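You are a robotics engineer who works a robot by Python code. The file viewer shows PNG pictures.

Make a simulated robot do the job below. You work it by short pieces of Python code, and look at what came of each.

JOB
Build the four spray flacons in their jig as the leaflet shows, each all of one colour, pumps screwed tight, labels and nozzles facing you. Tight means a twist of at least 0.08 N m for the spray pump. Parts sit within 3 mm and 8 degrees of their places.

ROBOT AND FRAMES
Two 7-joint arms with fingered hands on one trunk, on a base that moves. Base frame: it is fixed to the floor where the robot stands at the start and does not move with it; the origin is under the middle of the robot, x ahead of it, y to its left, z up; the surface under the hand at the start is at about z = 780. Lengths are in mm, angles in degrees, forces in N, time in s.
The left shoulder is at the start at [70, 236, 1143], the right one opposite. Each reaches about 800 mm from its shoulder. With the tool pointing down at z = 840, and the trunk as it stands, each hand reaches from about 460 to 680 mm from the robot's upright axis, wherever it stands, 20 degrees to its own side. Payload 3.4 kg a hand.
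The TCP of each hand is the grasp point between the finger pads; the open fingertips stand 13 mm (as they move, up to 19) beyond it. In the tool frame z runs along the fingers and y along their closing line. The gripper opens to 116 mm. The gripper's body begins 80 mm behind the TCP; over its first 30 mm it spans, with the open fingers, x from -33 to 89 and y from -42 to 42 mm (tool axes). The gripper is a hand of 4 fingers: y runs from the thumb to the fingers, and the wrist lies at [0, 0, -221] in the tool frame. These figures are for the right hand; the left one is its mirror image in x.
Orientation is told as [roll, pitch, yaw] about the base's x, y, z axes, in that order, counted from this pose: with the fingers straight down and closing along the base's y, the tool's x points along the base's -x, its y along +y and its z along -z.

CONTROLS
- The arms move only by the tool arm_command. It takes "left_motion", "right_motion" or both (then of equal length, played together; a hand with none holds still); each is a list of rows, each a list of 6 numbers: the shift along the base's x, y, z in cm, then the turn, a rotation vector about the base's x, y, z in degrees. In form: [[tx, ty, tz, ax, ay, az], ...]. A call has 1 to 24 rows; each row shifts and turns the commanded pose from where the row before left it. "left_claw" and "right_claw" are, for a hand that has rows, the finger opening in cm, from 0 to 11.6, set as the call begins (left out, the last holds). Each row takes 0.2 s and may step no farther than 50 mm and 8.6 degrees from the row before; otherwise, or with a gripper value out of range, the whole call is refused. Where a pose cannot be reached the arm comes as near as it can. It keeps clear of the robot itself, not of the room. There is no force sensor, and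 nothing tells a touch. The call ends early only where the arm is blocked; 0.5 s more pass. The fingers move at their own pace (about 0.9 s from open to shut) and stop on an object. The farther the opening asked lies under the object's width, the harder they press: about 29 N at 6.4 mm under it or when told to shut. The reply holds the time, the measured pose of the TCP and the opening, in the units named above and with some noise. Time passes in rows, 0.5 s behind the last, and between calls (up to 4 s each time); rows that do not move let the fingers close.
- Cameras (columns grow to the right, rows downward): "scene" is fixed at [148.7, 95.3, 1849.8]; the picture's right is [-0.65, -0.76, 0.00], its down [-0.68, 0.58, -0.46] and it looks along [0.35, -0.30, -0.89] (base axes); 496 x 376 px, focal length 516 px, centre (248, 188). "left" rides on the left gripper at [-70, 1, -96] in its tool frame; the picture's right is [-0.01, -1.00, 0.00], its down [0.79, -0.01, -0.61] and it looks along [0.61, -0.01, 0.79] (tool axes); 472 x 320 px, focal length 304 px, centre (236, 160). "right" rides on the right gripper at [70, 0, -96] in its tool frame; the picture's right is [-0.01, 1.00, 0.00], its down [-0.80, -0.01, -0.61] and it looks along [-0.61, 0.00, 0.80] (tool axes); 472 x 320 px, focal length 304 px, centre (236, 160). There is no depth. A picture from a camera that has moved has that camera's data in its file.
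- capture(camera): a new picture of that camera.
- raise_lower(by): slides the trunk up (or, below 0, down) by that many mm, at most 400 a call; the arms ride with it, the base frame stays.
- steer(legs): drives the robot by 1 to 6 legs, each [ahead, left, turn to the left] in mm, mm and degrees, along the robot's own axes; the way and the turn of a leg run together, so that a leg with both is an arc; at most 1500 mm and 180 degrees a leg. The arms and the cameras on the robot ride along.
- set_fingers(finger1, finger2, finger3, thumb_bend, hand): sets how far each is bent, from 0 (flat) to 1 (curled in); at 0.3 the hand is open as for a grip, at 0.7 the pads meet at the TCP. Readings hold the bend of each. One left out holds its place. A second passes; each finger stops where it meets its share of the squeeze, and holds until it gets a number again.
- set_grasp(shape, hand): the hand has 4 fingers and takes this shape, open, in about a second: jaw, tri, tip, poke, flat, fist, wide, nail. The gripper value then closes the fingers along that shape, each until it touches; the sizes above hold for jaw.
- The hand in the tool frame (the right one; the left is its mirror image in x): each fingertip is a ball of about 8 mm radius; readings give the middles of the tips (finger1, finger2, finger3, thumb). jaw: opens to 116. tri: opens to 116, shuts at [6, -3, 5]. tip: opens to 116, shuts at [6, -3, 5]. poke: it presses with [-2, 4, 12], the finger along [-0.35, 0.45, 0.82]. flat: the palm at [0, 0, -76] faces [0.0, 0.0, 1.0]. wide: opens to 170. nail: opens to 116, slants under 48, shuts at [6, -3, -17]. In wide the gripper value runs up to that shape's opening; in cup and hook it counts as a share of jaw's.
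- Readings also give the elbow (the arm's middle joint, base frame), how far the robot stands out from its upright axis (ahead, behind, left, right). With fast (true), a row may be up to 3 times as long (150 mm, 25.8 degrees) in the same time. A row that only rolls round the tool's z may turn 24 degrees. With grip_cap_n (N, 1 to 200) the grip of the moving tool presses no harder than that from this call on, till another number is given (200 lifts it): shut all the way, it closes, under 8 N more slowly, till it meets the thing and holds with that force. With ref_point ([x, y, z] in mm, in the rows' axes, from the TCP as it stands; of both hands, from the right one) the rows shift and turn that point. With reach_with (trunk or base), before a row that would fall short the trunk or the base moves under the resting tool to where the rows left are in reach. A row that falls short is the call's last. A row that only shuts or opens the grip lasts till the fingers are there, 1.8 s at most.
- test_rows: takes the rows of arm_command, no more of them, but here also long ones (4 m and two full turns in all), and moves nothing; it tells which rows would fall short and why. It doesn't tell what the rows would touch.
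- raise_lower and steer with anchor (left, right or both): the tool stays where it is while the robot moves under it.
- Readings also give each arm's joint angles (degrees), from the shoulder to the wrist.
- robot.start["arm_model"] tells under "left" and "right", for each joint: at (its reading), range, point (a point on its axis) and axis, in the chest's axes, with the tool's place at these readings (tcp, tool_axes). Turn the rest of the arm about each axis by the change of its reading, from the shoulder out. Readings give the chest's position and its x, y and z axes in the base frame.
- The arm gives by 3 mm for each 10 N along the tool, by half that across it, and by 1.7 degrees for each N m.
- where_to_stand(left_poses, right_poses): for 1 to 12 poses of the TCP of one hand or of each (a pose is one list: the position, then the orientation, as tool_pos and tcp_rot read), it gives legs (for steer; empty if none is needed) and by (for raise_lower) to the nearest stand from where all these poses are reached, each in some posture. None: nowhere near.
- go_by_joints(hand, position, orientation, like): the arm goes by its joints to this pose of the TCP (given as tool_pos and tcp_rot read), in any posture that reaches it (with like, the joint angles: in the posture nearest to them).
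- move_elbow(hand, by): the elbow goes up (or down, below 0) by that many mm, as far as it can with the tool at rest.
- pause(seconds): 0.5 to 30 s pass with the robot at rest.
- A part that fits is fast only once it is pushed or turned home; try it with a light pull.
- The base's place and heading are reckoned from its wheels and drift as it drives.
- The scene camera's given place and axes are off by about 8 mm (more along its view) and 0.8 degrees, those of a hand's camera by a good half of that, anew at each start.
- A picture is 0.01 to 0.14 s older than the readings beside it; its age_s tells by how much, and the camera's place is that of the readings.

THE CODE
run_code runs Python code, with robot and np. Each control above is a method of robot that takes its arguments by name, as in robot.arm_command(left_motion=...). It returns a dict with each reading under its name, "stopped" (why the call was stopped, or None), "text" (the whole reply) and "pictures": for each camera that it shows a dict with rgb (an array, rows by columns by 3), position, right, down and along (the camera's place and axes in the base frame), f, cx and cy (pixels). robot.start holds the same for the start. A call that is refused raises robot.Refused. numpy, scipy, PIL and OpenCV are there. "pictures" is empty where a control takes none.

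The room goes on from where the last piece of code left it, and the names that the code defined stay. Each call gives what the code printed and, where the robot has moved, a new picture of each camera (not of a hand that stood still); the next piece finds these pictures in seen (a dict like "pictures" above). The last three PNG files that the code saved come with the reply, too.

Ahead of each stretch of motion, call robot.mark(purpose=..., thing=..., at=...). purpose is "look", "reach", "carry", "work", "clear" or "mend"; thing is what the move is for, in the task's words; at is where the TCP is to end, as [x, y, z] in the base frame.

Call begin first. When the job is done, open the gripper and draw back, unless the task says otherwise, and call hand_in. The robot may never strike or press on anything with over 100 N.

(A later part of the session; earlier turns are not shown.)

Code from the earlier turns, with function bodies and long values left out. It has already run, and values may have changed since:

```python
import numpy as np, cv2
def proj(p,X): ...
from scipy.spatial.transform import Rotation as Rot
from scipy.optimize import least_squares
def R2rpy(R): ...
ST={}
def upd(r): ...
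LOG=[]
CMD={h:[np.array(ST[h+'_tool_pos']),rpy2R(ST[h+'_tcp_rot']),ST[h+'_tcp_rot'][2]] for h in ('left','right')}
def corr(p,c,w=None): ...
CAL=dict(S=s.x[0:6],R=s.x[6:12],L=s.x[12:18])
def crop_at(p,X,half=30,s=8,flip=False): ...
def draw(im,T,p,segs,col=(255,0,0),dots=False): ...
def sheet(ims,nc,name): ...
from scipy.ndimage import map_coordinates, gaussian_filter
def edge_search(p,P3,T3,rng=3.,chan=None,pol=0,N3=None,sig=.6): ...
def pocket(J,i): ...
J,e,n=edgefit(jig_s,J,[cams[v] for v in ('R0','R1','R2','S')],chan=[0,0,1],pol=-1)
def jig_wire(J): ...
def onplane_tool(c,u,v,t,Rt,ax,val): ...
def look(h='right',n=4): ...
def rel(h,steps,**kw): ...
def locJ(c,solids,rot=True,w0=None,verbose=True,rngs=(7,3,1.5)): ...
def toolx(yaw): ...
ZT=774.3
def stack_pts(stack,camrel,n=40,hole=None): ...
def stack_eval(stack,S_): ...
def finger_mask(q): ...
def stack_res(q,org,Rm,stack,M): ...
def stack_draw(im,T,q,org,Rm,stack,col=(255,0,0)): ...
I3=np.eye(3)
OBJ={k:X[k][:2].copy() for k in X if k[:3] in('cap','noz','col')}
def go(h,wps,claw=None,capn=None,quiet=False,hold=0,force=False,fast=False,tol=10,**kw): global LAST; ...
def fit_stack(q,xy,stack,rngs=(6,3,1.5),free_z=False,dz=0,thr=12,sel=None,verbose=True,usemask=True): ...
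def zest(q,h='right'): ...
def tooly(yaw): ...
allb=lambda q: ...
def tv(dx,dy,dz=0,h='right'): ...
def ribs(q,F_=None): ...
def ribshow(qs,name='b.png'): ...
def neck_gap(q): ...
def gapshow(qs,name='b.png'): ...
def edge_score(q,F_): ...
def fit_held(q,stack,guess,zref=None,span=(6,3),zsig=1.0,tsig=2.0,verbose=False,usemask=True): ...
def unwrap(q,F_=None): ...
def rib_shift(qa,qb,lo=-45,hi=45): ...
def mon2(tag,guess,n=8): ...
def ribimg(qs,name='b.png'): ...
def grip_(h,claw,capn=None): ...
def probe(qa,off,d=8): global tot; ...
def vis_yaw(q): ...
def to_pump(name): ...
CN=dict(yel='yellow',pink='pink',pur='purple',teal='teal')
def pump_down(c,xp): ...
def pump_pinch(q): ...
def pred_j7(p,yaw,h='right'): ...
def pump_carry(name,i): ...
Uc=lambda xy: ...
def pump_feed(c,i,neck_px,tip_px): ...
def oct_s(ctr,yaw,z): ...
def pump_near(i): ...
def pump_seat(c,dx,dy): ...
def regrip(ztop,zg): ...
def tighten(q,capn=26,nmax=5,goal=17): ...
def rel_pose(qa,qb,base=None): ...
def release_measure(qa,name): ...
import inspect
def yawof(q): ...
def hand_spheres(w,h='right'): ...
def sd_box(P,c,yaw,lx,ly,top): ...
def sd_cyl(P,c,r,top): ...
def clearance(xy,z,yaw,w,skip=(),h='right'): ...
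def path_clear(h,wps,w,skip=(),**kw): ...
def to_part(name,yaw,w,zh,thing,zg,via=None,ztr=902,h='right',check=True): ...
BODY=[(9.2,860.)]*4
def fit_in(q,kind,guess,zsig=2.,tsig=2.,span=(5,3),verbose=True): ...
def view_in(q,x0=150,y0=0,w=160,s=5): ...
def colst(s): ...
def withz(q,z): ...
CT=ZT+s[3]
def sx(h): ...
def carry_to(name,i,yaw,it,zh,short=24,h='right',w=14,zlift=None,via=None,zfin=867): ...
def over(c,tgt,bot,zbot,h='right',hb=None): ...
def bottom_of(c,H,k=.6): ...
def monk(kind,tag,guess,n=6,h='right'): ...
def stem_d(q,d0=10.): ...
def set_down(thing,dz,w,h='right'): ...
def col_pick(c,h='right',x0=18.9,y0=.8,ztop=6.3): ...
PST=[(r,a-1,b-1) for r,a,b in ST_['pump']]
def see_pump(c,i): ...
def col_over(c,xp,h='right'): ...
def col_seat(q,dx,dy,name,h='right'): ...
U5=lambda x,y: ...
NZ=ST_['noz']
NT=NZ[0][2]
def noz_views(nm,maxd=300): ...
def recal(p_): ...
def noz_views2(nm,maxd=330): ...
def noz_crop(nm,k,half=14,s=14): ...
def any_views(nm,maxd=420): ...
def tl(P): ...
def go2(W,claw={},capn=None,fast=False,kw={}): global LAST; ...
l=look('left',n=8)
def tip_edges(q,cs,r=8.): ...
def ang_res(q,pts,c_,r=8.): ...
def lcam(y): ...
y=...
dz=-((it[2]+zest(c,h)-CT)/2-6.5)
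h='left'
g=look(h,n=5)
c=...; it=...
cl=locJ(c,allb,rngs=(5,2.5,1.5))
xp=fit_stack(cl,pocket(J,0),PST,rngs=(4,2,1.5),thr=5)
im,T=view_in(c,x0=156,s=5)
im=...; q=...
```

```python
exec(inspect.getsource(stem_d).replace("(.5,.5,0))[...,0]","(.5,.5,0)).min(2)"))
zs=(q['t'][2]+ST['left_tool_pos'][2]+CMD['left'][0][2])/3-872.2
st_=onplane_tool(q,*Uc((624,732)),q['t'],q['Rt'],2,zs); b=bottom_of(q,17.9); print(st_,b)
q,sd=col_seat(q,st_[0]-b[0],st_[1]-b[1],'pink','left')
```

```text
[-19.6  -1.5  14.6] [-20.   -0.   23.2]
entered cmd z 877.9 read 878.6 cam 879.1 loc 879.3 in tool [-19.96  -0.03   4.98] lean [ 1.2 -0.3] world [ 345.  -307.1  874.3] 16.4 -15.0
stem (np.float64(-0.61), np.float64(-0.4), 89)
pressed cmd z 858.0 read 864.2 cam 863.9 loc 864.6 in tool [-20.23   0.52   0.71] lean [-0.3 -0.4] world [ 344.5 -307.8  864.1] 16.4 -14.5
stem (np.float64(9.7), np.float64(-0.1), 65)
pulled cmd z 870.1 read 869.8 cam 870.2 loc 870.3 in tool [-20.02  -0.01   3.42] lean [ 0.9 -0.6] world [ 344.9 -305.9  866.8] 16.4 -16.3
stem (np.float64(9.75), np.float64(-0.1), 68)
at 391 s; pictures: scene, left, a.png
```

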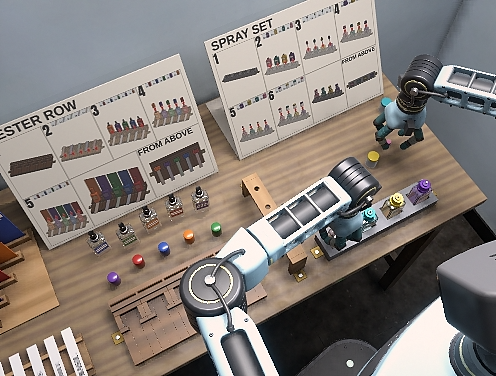

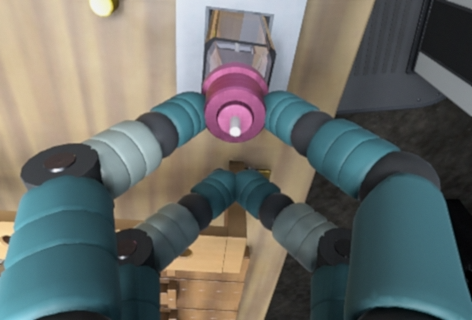

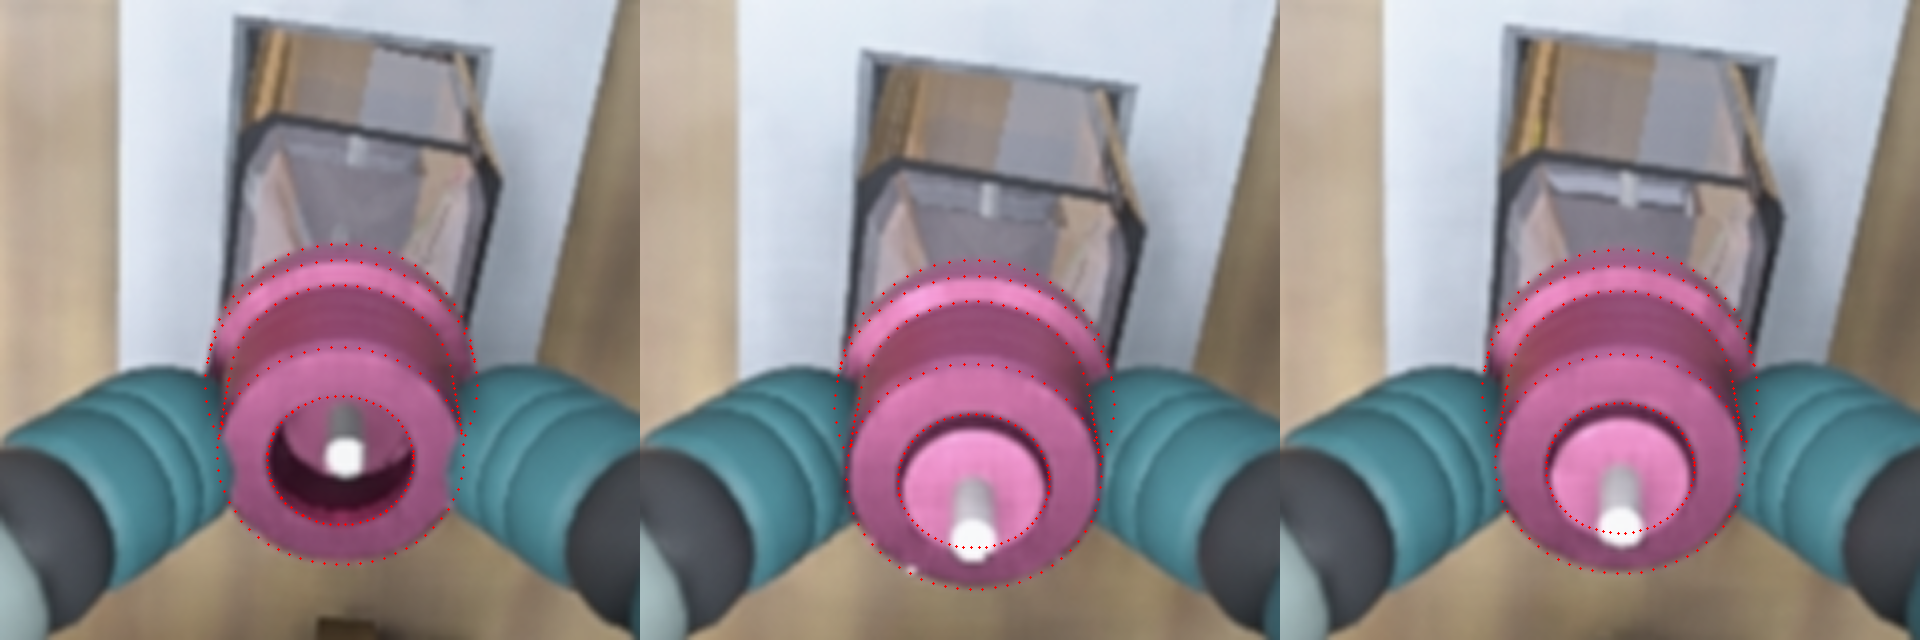

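```python
set_down('pink collar',-3.3,32,'left'); BODY[0]=(11.2,862.3)
c=look('right',n=12); x=fit_stack(c,OBJ['noz_pink'],NZ,rngs=(5,2,1.2),thr=6); OBJ['noz_pink']=x[:2]
def noz_unwrap(q,o,Rm=I3,R=5.9,H=11.,lo=-80,hi=80):
    """side wall, unrolled; o: centre of the top; azimuth counted from the direction to the camera (world sense)"""
    cam=Rm.T@(q['position']-o); az0=np.arctan2(cam[1],cam[0]); A=np.radians(np.arange(lo,hi+.1,.5))+az0; Z=np.arange(0,-H-.01,-.1)
    P=o+np.stack(np.broadcast_arrays(R*np.cos(A)[None],R*np.sin(A)[None],Z[:,None]),-1).reshape(-1,3)@Rm.T; uv=proj(q,P)
    im=np.stack([map_coordinates(q['rgbf'][...,k],[uv[:,1],uv[:,0]],order=3) for k in range(3)],1).reshape(len(Z),len(A),3)
    return im,np.degrees(A),Z
def noz_show(q,o,Rm=I3,gain=None):
    im,A,Z=noz_unwrap(q,o,Rm); g=gain or 230/np.percentile(im[15:],99); v=np.clip(im*g,0,255).astype(np.uint8); v=cv2.resize(v,None,fx=2.5,fy=4.85,interpolation=cv2.INTER_CUBIC)
    for a in range(-360,361,10):
        u=int((a-A[0])/.5*2.5+1)
        if 0<=u<v.shape[1]: cv2.line(v,(u,v.shape[0]-14),(u,v.shape[0]),(255,255,255),1); cv2.putText(v,str((a+180)%360-180),(u-14,v.shape[0]-20),cv2.FONT_HERSHEY_SIMPLEX,.4,(255,255,255),1,cv2.LINE_AA)
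    return v
im,T=crop_at(c,np.r_[x[:2],780],20,13); stack_draw(im,T,c,x,I3,NZ); sheet([im],1,'a.png'); sheet([noz_show(c,np.r_[x[:2],NT])],1,'b.png')
```

```text
fit [ 450.86 -585.52    0.  ] 71 0.19 in tool [20.42  0.34 51.43]
at 393 s; pictures: scene, left, a.png, b.png
```

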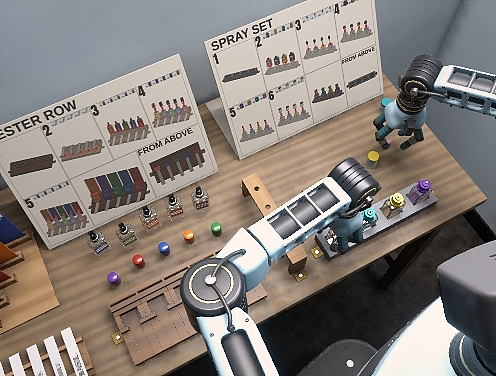

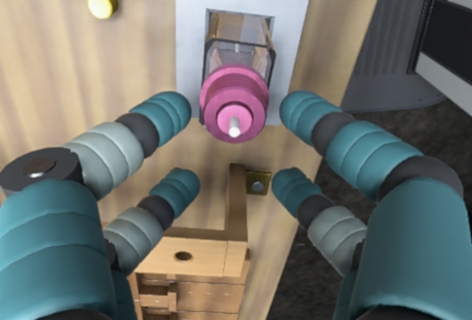

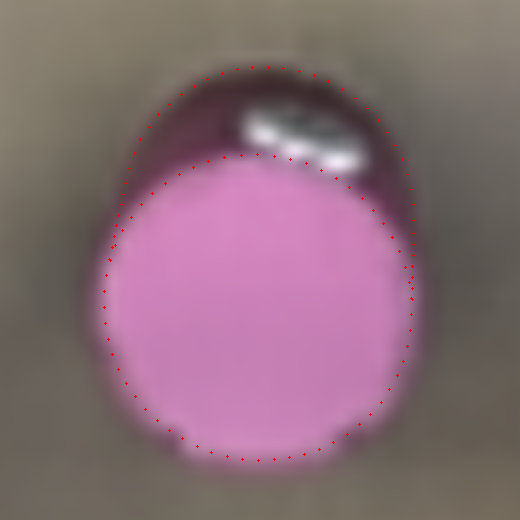

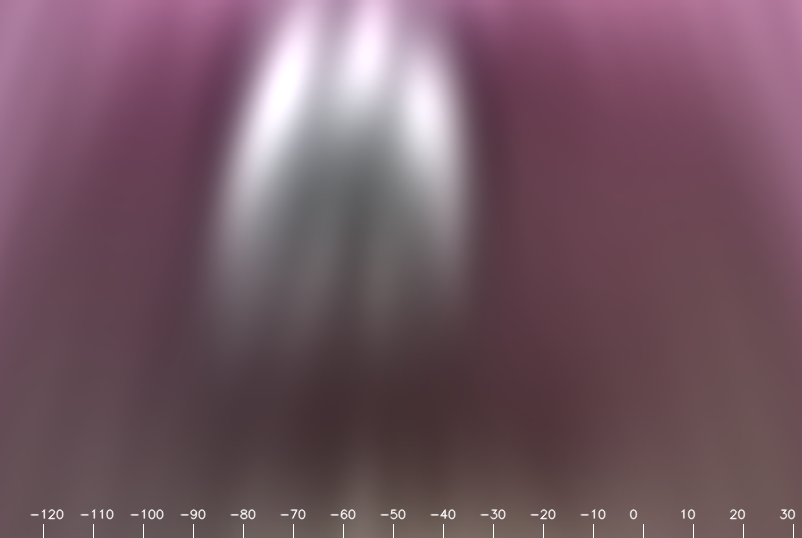

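```python
print([(y,round(pred_j7([*(pocket(J,0)-18.8*toolx(y)),890],y),1)) for y in (-5,-8,-12)])
yaw=126; d=x[:2]-18.8*toolx(yaw)-.8*tooly(yaw)-c['t'][:2]; p=CMD['right'][0]; dz=797.5-zest(c); print(d,dz)
tr=p[:2]+d
WR=[(tr[0],tr[1],p[2]-10,yaw,8),(tr[0],tr[1],p[2]+dz,yaw,8)]
pl=CMD['left'][0]; WL=[(pl[0],pl[1],912,CMD['left'][2],25),(400,-60,975,-55,48),(420,40,985,-35,48)]
print(path_clear('right',WR,19,('noz_pink',),rad=4))
robot.mark(purpose='reach',thing='pink nozzle',at=[*map(float,tr),795.])
go2({'right':WR,'left':WL},claw={'right':18},kw={'right':dict(rad=4),'left':dict(rad=18)})
q=look(n=10); it=fit_in(q,'noz',[18.8,.8,zest(q)-NT],zsig=.5,tsig=.3); print(ST['right_tool_pos'],q['t'],CMD['right'][0],ST['right_fingertips']); sheet([view_in(q,x0=170,y0=45,w=105,s=8)[0]],1,'a.png')
```

```text
[(-5, np.float64(167.3)), (-8, np.float64(170.4)), (-12, np.float64(174.4))]
[5.1 2.4] -38.894387565356965
(np.float64(5.9), 'cap_yel', array([ 440., -570.,  797.,  126.]))
11 ok
right [439.9, -569.9, 796.6] [ 440.1 -570.4  797.1] [41.0, 71.8, -59.7, 93.2, -105.2, 73.8, -16.2]
left [421.7, 43.0, 985.3] [420.  40. 985.] [84.6, 55.8, -79.3, 117.1, -90.0, 96.6, -64.0]
in tool [20.85  0.89 10.67] lean [ 0.1 -0.2] world [ 448.2 -586.7  784.9] 73 0.24
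[439.9, -569.9, 796.6] [ 436.6 -569.3  795.6] [ 440.1 -570.4  797.1] [[19.6, 17.4, 4.4], [-18.3, 15.8, 4.6], [-19.2, -17.1, 5.8], [17.8, -17.0, 3.5]]
at 396 s; pictures: scene, right, left, a.png
```

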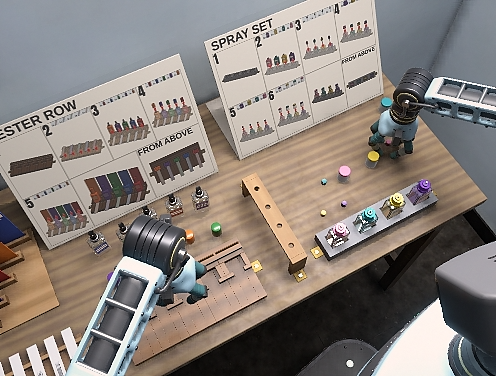

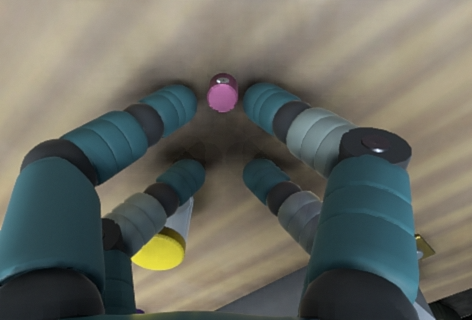

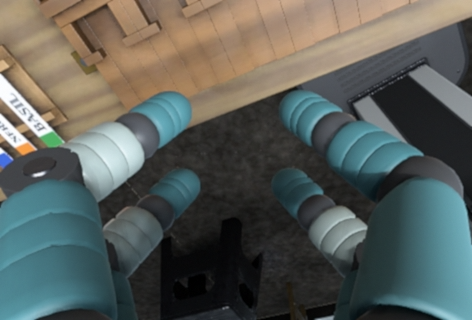

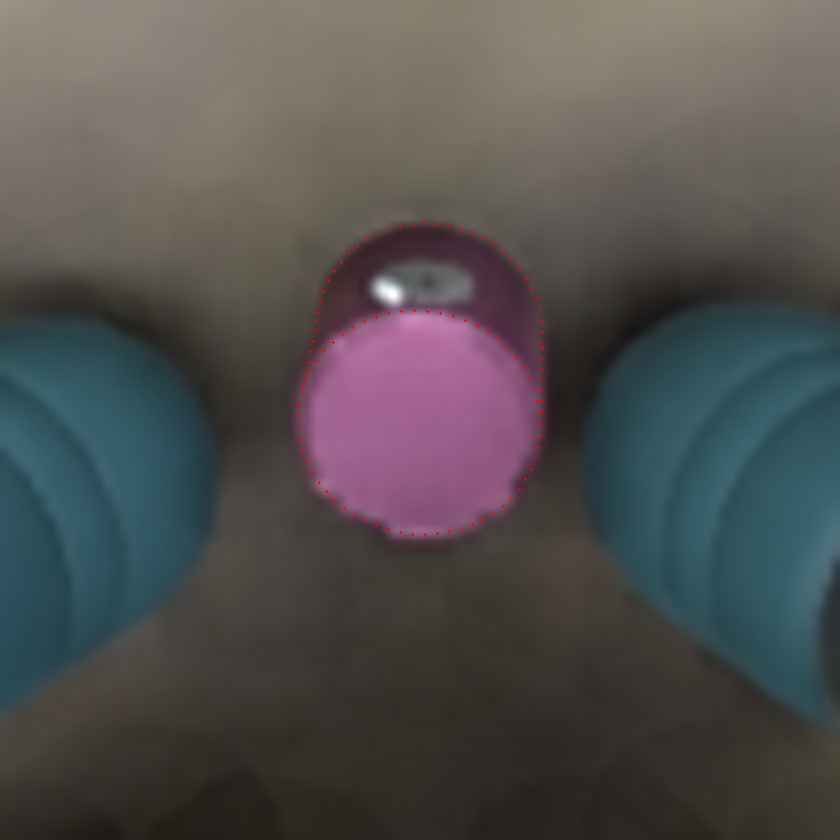

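```python
def table_motion(qa,qb,zt=None):
    """tool-frame motion from qa to qb by dense alignment of the bare table"""
    H,Wd=qa['rgb'].shape[:2]; ga=gaussian_filter(qa['rgbf'].mean(2),1.); gb=gaussian_filter(qb['rgbf'].mean(2),1.); ga=ga/gaussian_filter(ga,6); gb=gb/gaussian_filter(gb,6)
    vv,uu=np.mgrid[8:H-8,8:Wd-8]; vv=vv.ravel();uu=uu.ravel()
    m=cv2.dilate(finger_mask(qa)|finger_mask(qb),np.ones((31,31),np.uint8)); m[50:,150:300]=1; m[190:]=1
    ok=m[vv,uu]==0; vv=vv[ok];uu=uu[ok]
    d=qa['along'][None]+np.outer((uu-236)/qa['f'],qa['right'])+np.outer((vv-160)/qa['f'],qa['down']); P=qa['position']+d*((ZT-qa['position'][2])/d[:,2])[:,None]; Ia=ga[vv,uu]
    def f(w):
        p_=dict(qa); p_['position']=qa['position']+w; uv=proj(p_,P); return (map_coordinates(gb,[uv[:,1],uv[:,0]],order=1,mode='nearest')-Ia)/.006
    best=min((least_squares(f,w0,loss='cauchy',jac=lambda w:np.stack([(f(w+e*.1)-f(w-e*.1))/.2 for e in np.eye(3)],1),max_nfev=30) for w0 in (np.zeros(3),qb['t']-qa['t'])),key=lambda s:s.cost)
    return qa['Rt'].T@best.x
qa=q
rel('right',[(tv(1.9,.3,-2.5),0,5)],quiet=True)
q=look(n=10); print('moved',np.array2string(table_motion(qa,q),precision=2)); it=fit_in(q,'noz',[18.8,.8,qa['it'][2]-2.5],zsig=.5,tsig=.3); print(ST['right_tool_pos'],q['t'],CMD['right'][0],ST['right_fingertips']); sheet([view_in(q,x0=170,y0=45,w=105,s=8)[0]],1,'a.png')
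```

```text
moved [1.77 0.19 2.46]
in tool [18.95  0.6   8.2 ] lean [ 0.1 -0.1] world [ 449.4 -586.8  787. ] 70 0.14
[440.3, -571.7, 795.8] [ 438.7 -571.1  795.1] [ 441.  -572.2  794.6] [[19.6, 17.4, 4.4], [-18.3, 15.8, 4.6], [-19.2, -17.1, 5.8], [17.8, -17.0, 3.5]]
at 396 s; pictures: scene, a.png
```

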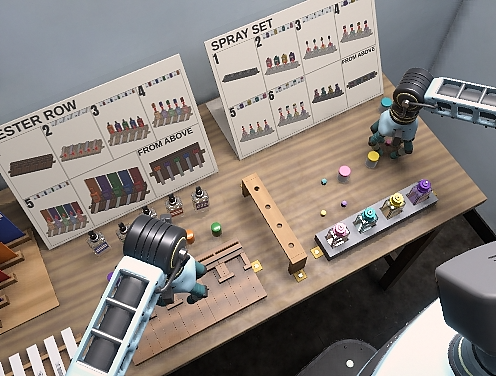

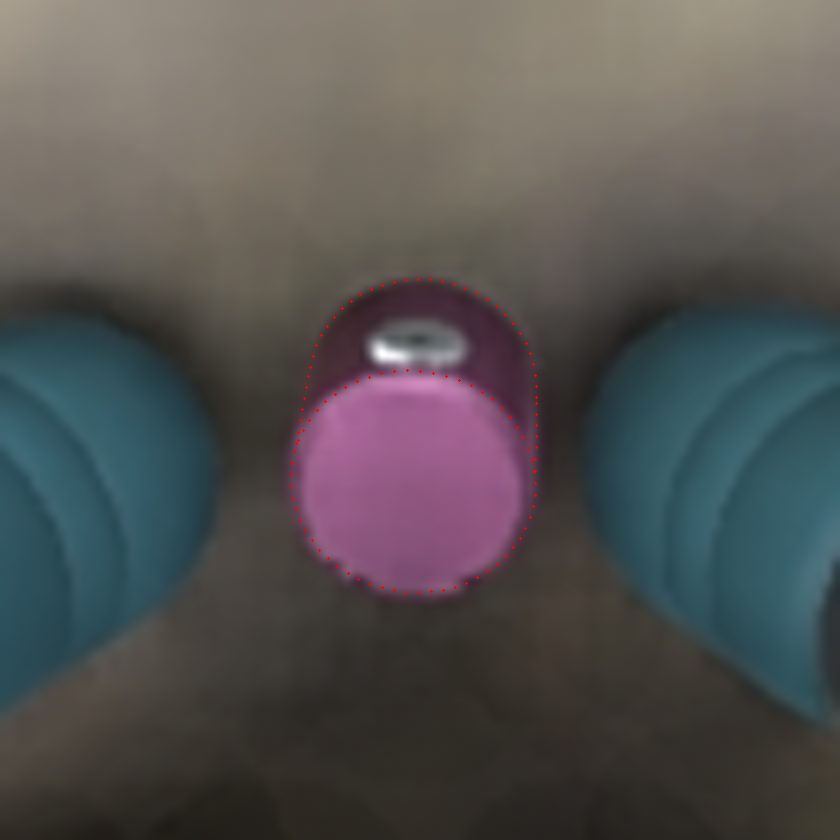

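```python
grip_('right',0,7); upd(robot.arm_command(right_motion=[[0.]*6])); print(ST['right_fingertips'],ST['clock'])
g=look(n=10); it=fit_in(g,'noz',[18.9,.8,8.4],zsig=.5,tsig=3); sheet([view_in(g,x0=170,y0=45,w=105,s=8)[0]],1,'a.png')
```

```text
[[18.8, 11.9, 4.6], [-18.2, 6.1, 3.6], [-19.1, -5.6, 4.1], [17.4, -10.1, 4.2]] 397.9
in tool [18.52  1.04  8.36] lean [ 0.  -0.1] world [ 448.8 -586.3  785.3] 23 0.1
at 398 s; pictures: scene, right, a.png
```

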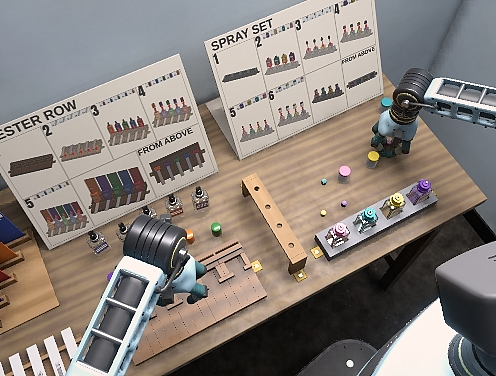

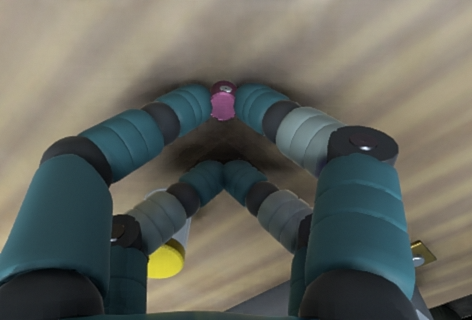

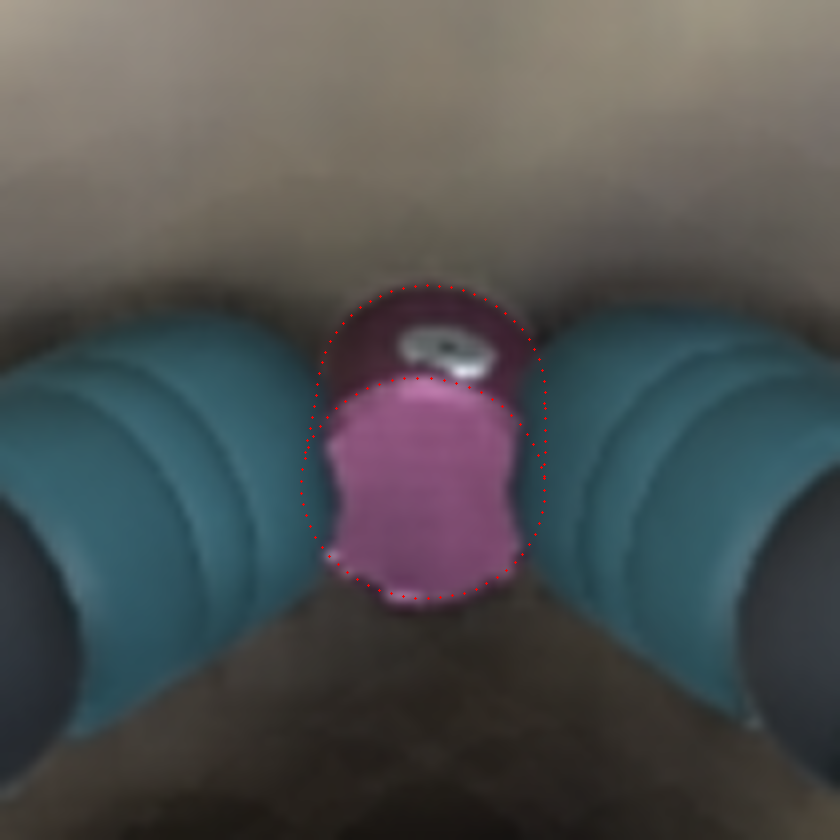

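```python
AS=[(13.3,844.4,848.6),(11.,848.6,862.3),(6.52,862.29,862.3),(5.9,862.3,864.6),(1.8,864.6,872.2)]
NS=[(5.9,-11.,0.)]
def fit_noz(q,guess,zsig=.4,tsig=4.,verbose=True):
    """held nozzle: only the arcs that the fingertips leave free"""
    y=np.r_[q['t']+q['Rt']@np.array(guess,float),0,0]; z0=y[2]; Rm=lambda y:Rot.from_rotvec(np.radians([y[3],y[4],0])).as_matrix()
    ax=np.arctan2(q['Rt'][1,0],q['Rt'][0,0])
    def sel(S_):
        a=np.abs((np.degrees(S_[:,2]-ax)+180)%360-180)
        return (S_[:,3]==0)&(((S_[:,1]==0)&(a<56))|((S_[:,1]==1)&((a<47)|(a>128))))
    for rng in (3.5,2,1.2,1):
        S_=stack_pts(NS,Rm(y).T@(q['position']-y[:3]),n=72); S_=S_[sel(S_)]; P,T,N=stack_eval(NS,S_); uv,n,st=edge_search(q,y[:3]+P@Rm(y).T,T@Rm(y).T,rng,sig=.5); ok=st>4; M=(S_[ok],uv[ok],n[ok])
        s=least_squares(lambda y:np.r_[stack_res(q,y[:3],Rm(y),NS,M)/.4,(y[2]-z0)/zsig*3,y[3:]/tsig*3],y,loss='cauchy'); y=s.x
    q['F']=(y[:3],Rm(y),NS); q['it']=q['Rt'].T@(y[:3]-q['t']); q['bot']=q['Rt'].T@(y[:3]-11*Rm(y)[:,2]-q['t'])
    if verbose: print('noz top',np.array2string(q['it'],precision=2),'bottom',np.array2string(q['bot'],precision=2),'lean',np.degrees((q['Rt'].T@Rm(y)[:,2])[:2]).round(1),ok.sum(),np.median(np.abs(s.fun)*.4).round(2))
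    return q['it']
def outlet_az(q,o=None,Rm=None,guess=None):
    if o is None: o,Rm=q['F'][:2]
    im,A,Z=noz_unwrap(q,o,Rm,lo=-65,hi=65); im=np.maximum(im,1); sat=1-im.min(2)/im.max(2)
    band=(Z<-2.6)&(Z>-5.6); p=sat[band].mean(0); k=np.convolve(p,np.ones(70)/70,'same'); k[:35]=k[-35:]=9
    if guess is not None: k[np.abs((A-guess+180)%360-180)>20]=9
    i0=int(np.argmin(k)); inner=np.median(p[max(0,i0-25):i0+25]); e=[]
    for sg in (-1,1):
        js=np.clip(i0+sg*np.arange(20,80),0,len(A)-1); v=p[js]; th=(inner+np.percentile(v[35:],70))/2; j=np.argmax(v>th); e.append(A[js[j]])
    return (np.mean(e)+180)%360-180,e[1]-e[0]
def mask_held(q,rad=1.0):
    q.pop('fm',None); m=finger_mask(q).copy(); o,Rm,st=q['F']; a=np.linspace(0,6.283,30)
    P=np.vstack([o+np.c_[(r+rad)*np.cos(a),(r+rad)*np.sin(a),0*a+z]@Rm.T for r,z0,z1 in st for z in (z0,z1)])
    cv2.fillConvexPoly(m,cv2.convexHull(np.round(proj(q,P)).astype(np.int32)),1); q['fm']=m
    if 'ql' in q: q['ql']['fm']=m
def noz_look(i,guess,xy=None,n=10,show=True):
    q=look(n=n); fit_noz(q,guess); ql=locJ(q,allb,rngs=(4,2.5,1.5),verbose=False); q['ql']=ql; mask_held(q)
    zt=(ql['t'][2]*2+CMD['right'][0][2]+ST['right_tool_pos'][2])/4; qz=withz(ql,zt); q['qz']=qz; q['zt']=zt
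    xp=fit_stack(qz,pocket(J,i) if xy is None else xy,AS,rngs=(4,2,1.2),thr=6,verbose=False); q['xp']=xp; q['stem']=qz['Rt'].T@(np.r_[xp[:2],872.2]-qz['t'])
    az,wd=outlet_az(q); dyaw=(R2rpy(ql['Rt'])[2]-R2rpy(q['Rt'])[2]+180)%360-180
    print('cmd z %.1f loc %.1f'%(CMD['right'][0][2],ql['t'][2]),'stem',np.array2string(q['stem'],precision=2),xp[:2],'outlet %.1f (width %.0f) hand yaw %.1f fix %.1f'%(az,wd,CMD['right'][2],dyaw),'j7',ST['right_joint angles'][6]); q['az']=az
    im,T=view_in(q,x0=165,y0=15,w=120,s=7); stack_draw(im,T,qz,xp,I3,AS)
    if show: sheet([im],1,'a.png'); sheet([noz_show(q,*q['F'][:2])],1,'b.png')
    q['im']=im; return q
def noz_carry(name,i,g,yaw,short=9,zh=896.5,ztr=903):
    h='right'; it=g['it']; p=CMD[h][0]; y0=CMD[h][2]; fin=pocket(J,i)-it[0]*toolx(yaw)-it[1]*tooly(yaw); tg=fin-short*toolx(yaw)
    robot.mark(purpose='carry',thing=CN[name[4:]]+' nozzle',at=[*map(float,fin),886.])
    pre=tg-22*toolx(yaw)
    wp=[(p[0],p[1],p[2]+10,y0,10),(p[0],p[1],850,y0,30),(pre[0],pre[1],ztr+4,yaw,45),(tg[0],tg[1],zh,yaw,14)]
    OBJ.pop(name,None); pc=path_clear(h,wp,6,(),astep=14,rad=14); print('clear',pc)
    if pc[0]<0: raise RuntimeError('too near')
    go(h,wp,rad=14,quiet=True,fast=True,astep=14,claw=0,capn=11); print(ST[h+'_tool_pos'],CMD[h][0],ST[h+'_joint angles'],ST[h+'_fingertips'])
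    return noz_look(i,it)
fit_noz(g,[18.6,1,8.6]); az,wd=outlet_az(g); print(az,wd,'before',outlet_az(q))
yaw=CMD['right'][2]+(168-az+180)%360-180; print('place yaw',yaw)
if -6<yaw<20: c=noz_carry('noz_pink',0,g,round(yaw))
```

```text
noz top [18.39  1.07  8.54] bottom [18.37  1.04 19.54] lean [0.1 0.2] 62 0.12
-66.3250623529483 48.5 before (np.float64(-56.39221303285379), np.float64(49.999999999999986))
place yaw 0.32506235294829366
clear (np.float64(6.5), 'p0', array([ 373., -307.,  896.,    0.]))
[371.7, -306.1, 897.3] [ 372.8 -307.1  896.5] [45.8, 45.8, -56.5, 125.3, -115.1, 105.3, 157.3] [[18.8, 11.9, 4.6], [-18.9, 4.8, 3.2], [-19.1, -7.1, 2.8], [17.4, -10.1, 4.2]]
noz top [18.37  1.39  8.51] bottom [18.43  1.13 19.5 ] lean [-0.3  1.3] 62 0.14
cmd z 896.5 loc 895.3 stem [25.88  0.2  24.04] [ 346.5 -305.8] outlet 160.5 (width 62) hand yaw 0.0 fix 0.0 j7 157.3
at 401 s; pictures: scene, right, a.png, b.png
```

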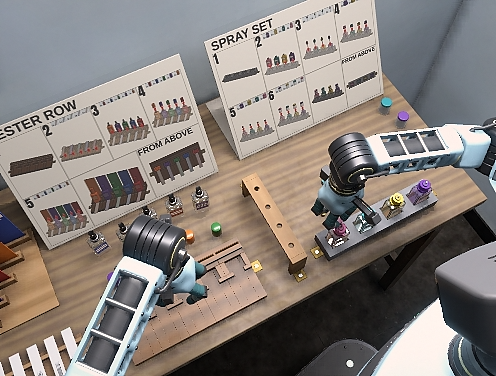

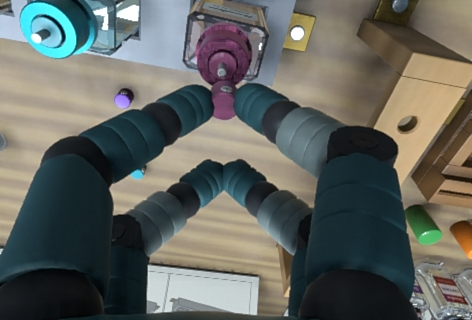

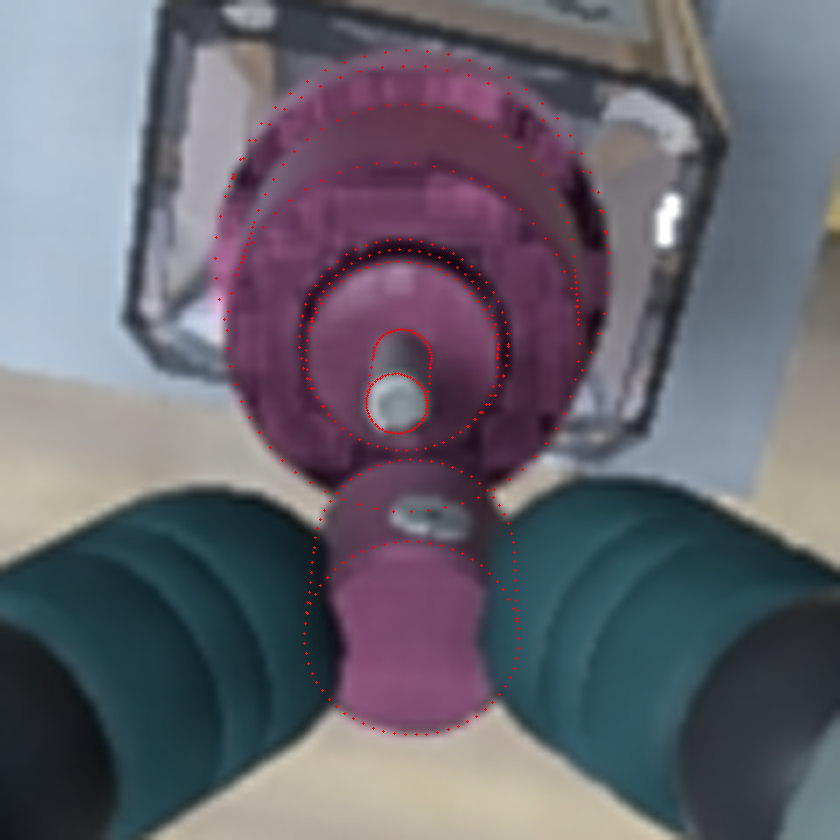

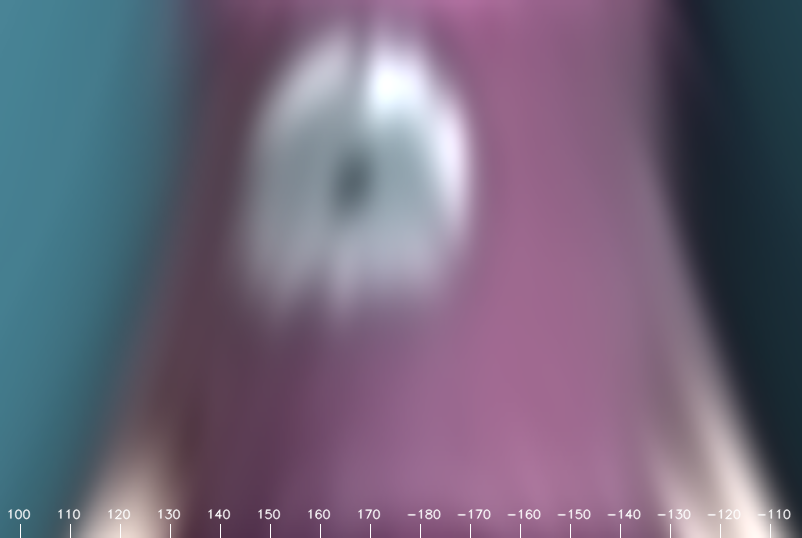

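```python
def outlet_az(q,o=None,Rm=None,guess=None):
    """azimuth of the outlet's dark hole inside its grey disc"""
    if o is None: o,Rm=q['F'][:2]
    im,A,Z=noz_unwrap(q,o,Rm,lo=-70,hi=70); im=np.maximum(im,1); sat=1-im.min(2)/im.max(2); L=np.log(im.min(2))
    grey=gaussian_filter(sat,(6,20)); dot=gaussian_filter(L,(9,12))-gaussian_filter(L,(2,3)); sc=dot-1.0*grey
    sc[(Z>-2.6)|(Z<-5.2)]=-9; sc[:,:30]=-9; sc[:,-30:]=-9
    if guess is not None: sc[:,np.abs((A-guess+180)%360-180)>14]=-9
    j,i=np.unravel_index(np.argmax(sc),sc.shape); return (A[i]+180)%360-180,Z[j]
print(outlet_az(c),outlet_az(g),outlet_az(q))
def noz_over(c,gap=2.2,target=168.4):
    e=c['stem']-c['bot']; dy=(target-outlet_az(c)[0]+180)%360-180; dy=0 if abs(dy)<1 else dy; print('move',e,'turn',dy)
    if abs(dy)>25: raise RuntimeError('big turn')
    p0,_,y0=CMD['right']; b=c['bot']; ax=p0[:2]+b[0]*toolx(y0)+b[1]*tooly(y0)+tv(e[0],e[1])[:2]; y1=y0+dy; tg=ax-b[0]*toolx(y1)-b[1]*tooly(y1)
    go('right',[(tg[0],tg[1],p0[2]-(e[2]-gap),y1,5)],quiet=True,ease=False)
noz_over(c); q=noz_look(0,c['it'],c['xp'][:2])
```

```text
(np.float64(166.51846373312338), np.float64(-3.7)) (np.float64(-66.0750623529483), np.float64(-3.7)) (np.float64(-57.39221303285379), np.float64(-3.4000000000000004))
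move [ 7.4 -0.9  4.5] turn 1.8815362668766227
noz top [18.41  1.4   8.46] bottom [18.53  1.09 19.46] lean [-0.6  1.6] 59 0.13
cmd z 894.2 loc 894.2 stem [18.74  0.56 21.9 ] [ 345.9 -305.8] outlet 168.5 (width -4) hand yaw 1.9 fix 0.0 j7 156.3
at 402 s; pictures: scene, right, a.png, b.png
```

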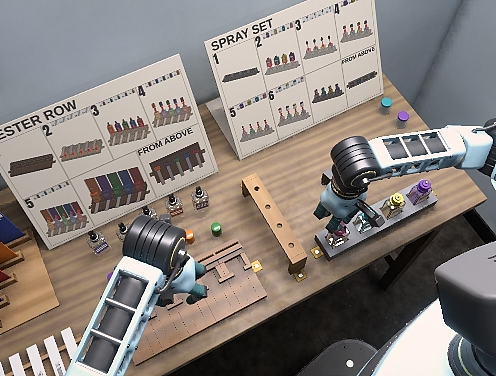

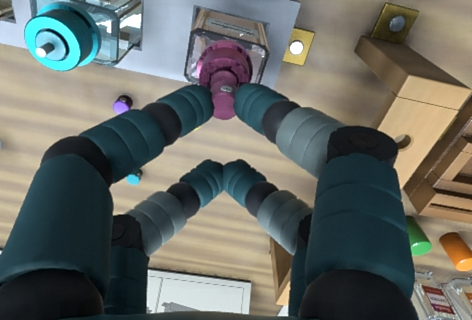

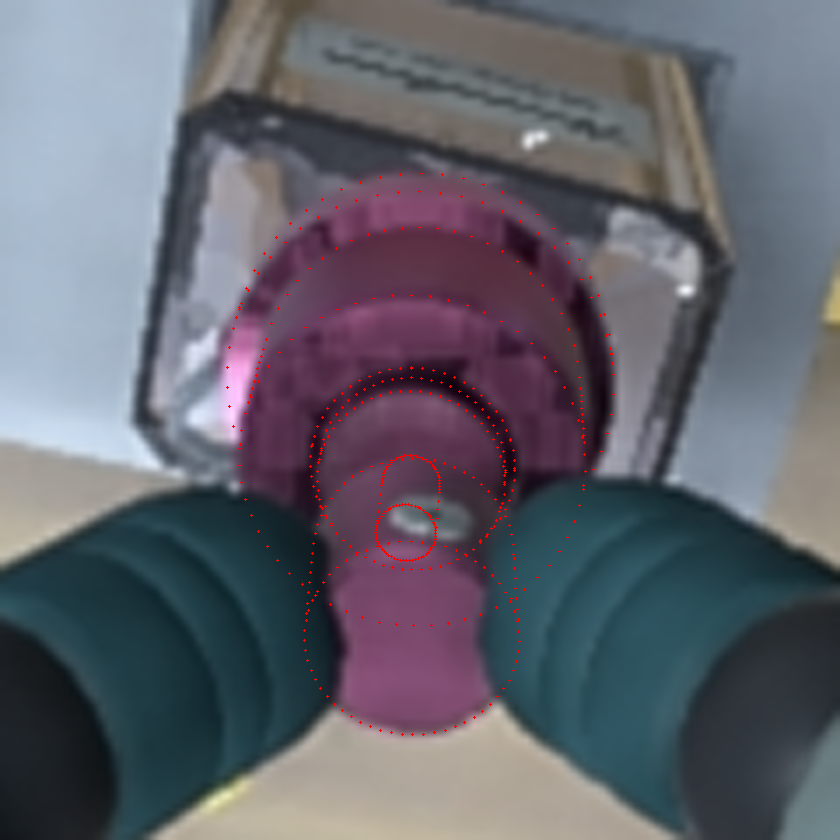

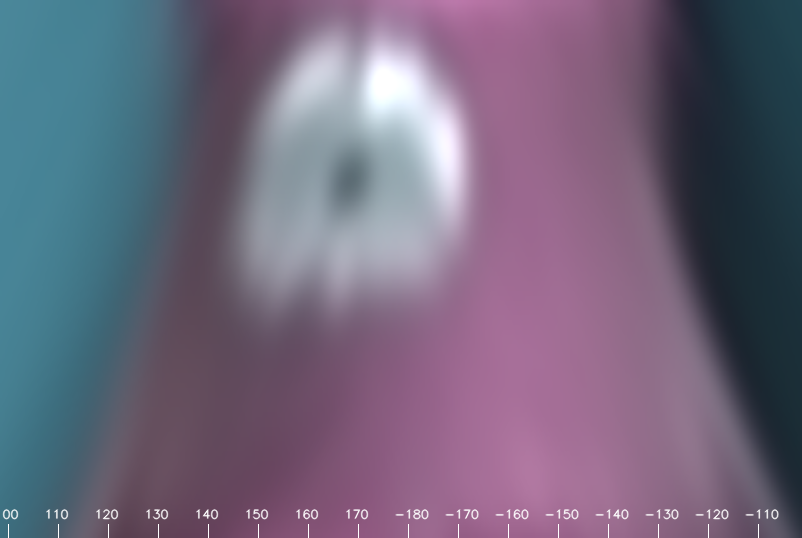

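```python
e=q['stem']-q['bot']
rel('right',[(tv(e[0],e[1],-1),0,2),(tv(0,0,-e[2]-2.2),0,2.5)],rad=.3,ease=False,quiet=True)
q2=noz_look(0,q['it'],q['xp'][:2])
```

```text
noz top [19.45  1.65  5.27] bottom [20.54  1.18 16.21] lean [-5.7  2.5] 54 0.13
cmd z 888.5 loc 889.4 stem [19.05  1.27 17.14] [ 346.2 -305.8] outlet 168.3 (width -3) hand yaw 1.9 fix 0.0 j7 155.7
at 403 s; pictures: scene, right, a.png, b.png
```

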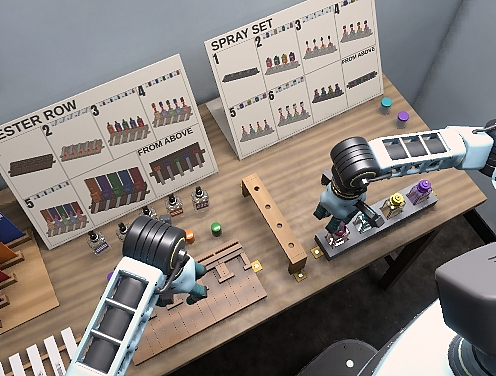

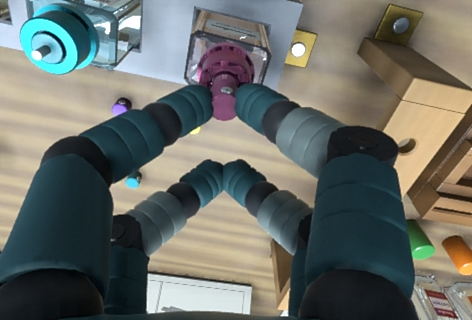

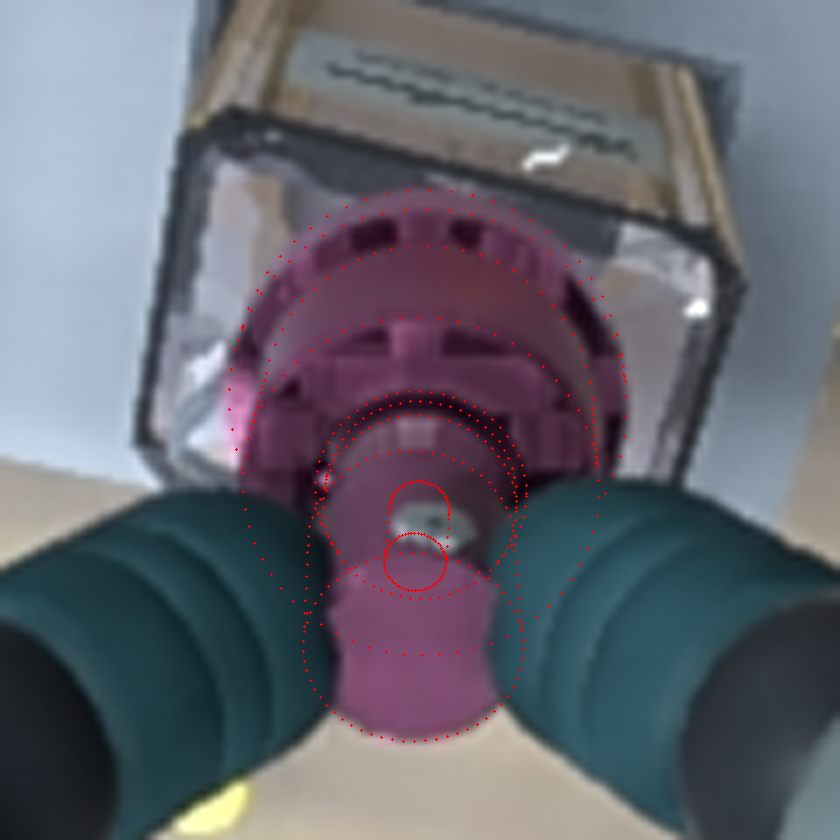

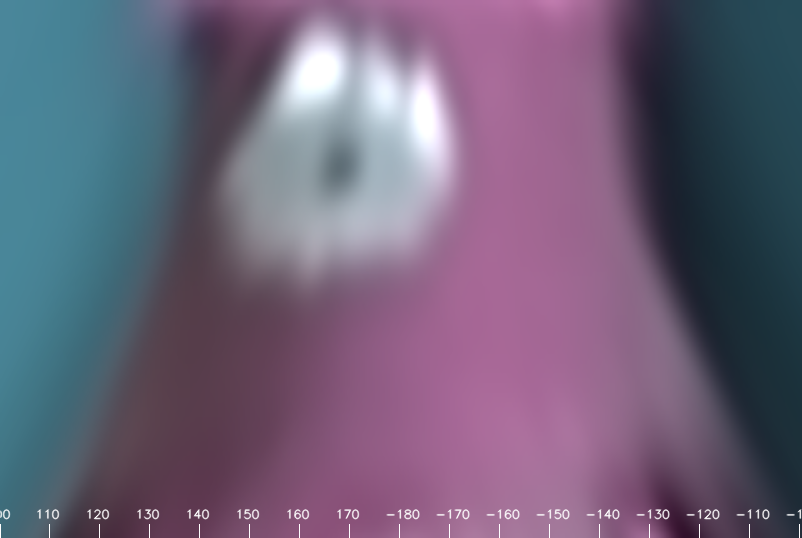

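```python
def zoomc(q,x0=198,y0=62,w=52,h_=66,s=13,gain=None):
    a=q['rgbf'][y0:y0+h_,x0:x0+w]; g=gain or 245/np.percentile(a,97); return cv2.resize(np.clip(a*g,0,255).astype(np.uint8),None,fx=s,fy=s,interpolation=cv2.INTER_CUBIC)
q3=look(n=24)
sheet([zoomc(c),zoomc(q),zoomc(q3)],3,'a.png'); print(ST['right_fingertips'])
```

```text
[[18.8, 11.9, 4.6], [-18.9, 4.8, 3.2], [-19.1, -7.1, 2.8], [17.4, -10.1, 4.2]]
at 403 s; pictures: none, as the robot has not moved
```

View a.png

```text
The path a.png is not an absolute path, it should start with `/`. Maybe you meant /a.png?
```

```python
sheet([zoomc(c),zoomc(q),zoomc(q3)],3,'c.png'); import os; print(os.getcwd())
```

```text
/workdir/runs/start0
at 403 s; pictures: none, as the robot has not moved
```

```python
sheet([zoomc(z_,s=12) for z_ in (c,q,q3)],3,'c.png')
```

```text
at 403 s; pictures: c.png
```

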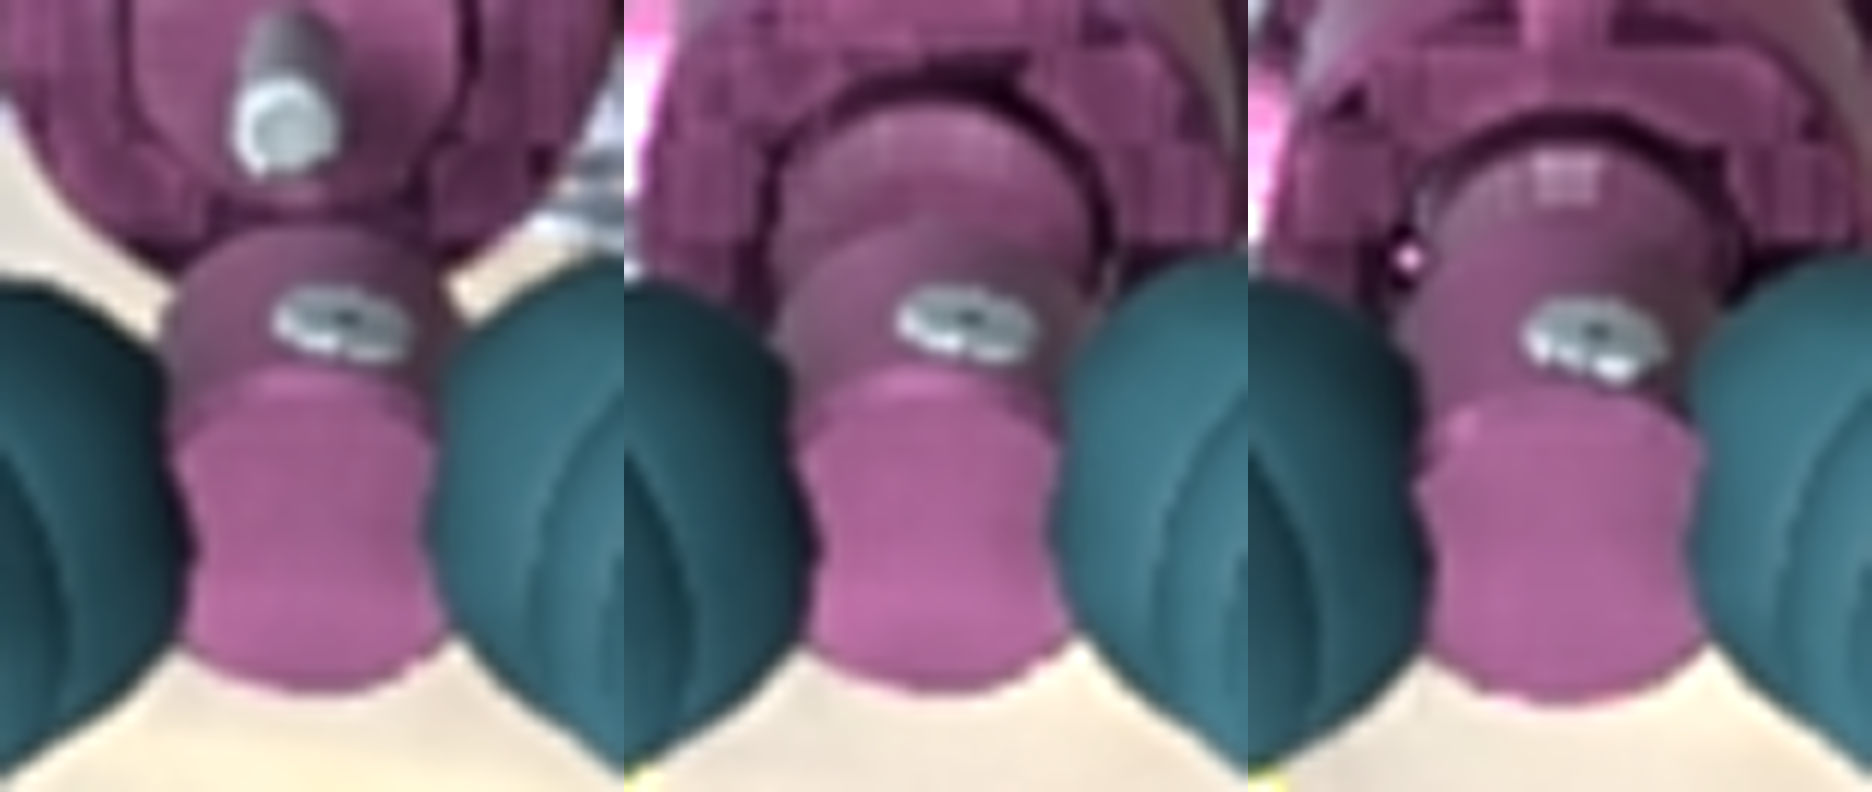

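```python
for a_,b_ in ((c,q),(q,q2)):
    dt,dr,n=rel_pose(a_,b_,a_['ql']); print(np.array2string(dt,precision=2),np.array2string(dr,precision=2),n)
print([(np.round(l_[1],2),l_[2]) for l_ in LOG[-3:]], c['ql']['t'],q['ql']['t'],q2['ql']['t'])
# pure scale check of the collar and stem in the first view
for z_ in (c,q,q2):
    x_=fit_stack(z_['ql'],z_['xp'][:2],AS,rngs=(2,1.2),thr=6,free_z=True)
```

```text
[ 8.7  -1.46  1.6 ] [ 0.71 -1.06  1.7 ] 17795
[-0.3  -0.77  4.37] [ 0.06  0.14 -0.01] 17231
[(array([ 372.8, -307.1,  896.5]), 0.0), (array([ 365.4, -307.4,  894.2]), 1.8815362668766227), (array([ 365.2, -308. ,  888.5]), 1.8815362668766227)] [ 372.5 -306.   895.3] [ 364.8 -305.7  894.2] [ 365.4 -306.4  889.4]
fit [ 346.46 -305.77   -0.59] 298 0.26 in tool [25.81  0.24 47.46]
fit [ 345.51 -305.71    1.47] 192 0.34 in tool [19.05  0.68 44.21]
fit [ 345.7  -305.77    1.52] 158 0.43 in tool [19.34  1.32 39.39]
at 403 s; pictures: none, as the robot has not moved
```

```python
exec(inspect.getsource(fit_noz).replace("s=least_squares(lambda y:np.r_[stack_res(q,y[:3],Rm(y),NS,M)/.4,(y[2]-z0)/zsig*3,y[3:]/tsig*3],y,loss='cauchy'); y=s.x","s=least_squares(lambda y:np.r_[stack_res(q,y[:3],Rm(y),NS,M)/.4,np.full(16,(y[2]-z0)/zsig*.75),y[3:]/tsig*3],y,loss='cauchy'); y=s.x"))
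rel('right',[(tv(.8,0,-2.5),0,1.5)],ease=False,quiet=True)
q4=noz_look(0,[18.4,1.5,7.4],q['xp'][:2],n=16,show=False); print(np.array2string(rel_pose(q2,q4,q2['ql'])[0],precision=2)); sheet([zoomc(z_,s=12) for z_ in (q,q3,q4)],3,'c.png')
```

```text
noz top [18.24  1.25  7.33] bottom [18.05  1.25 18.33] lean [1. 0.] 59 0.11
cmd z 886.0 loc 886.9 stem [18.29  1.19 15.02] [ 346.2 -305.8] outlet 167.9 (width -4) hand yaw 1.9 fix 0.0 j7 155.7
[ 0.67 -0.17  2.56]
at 404 s; pictures: scene, c.png
```

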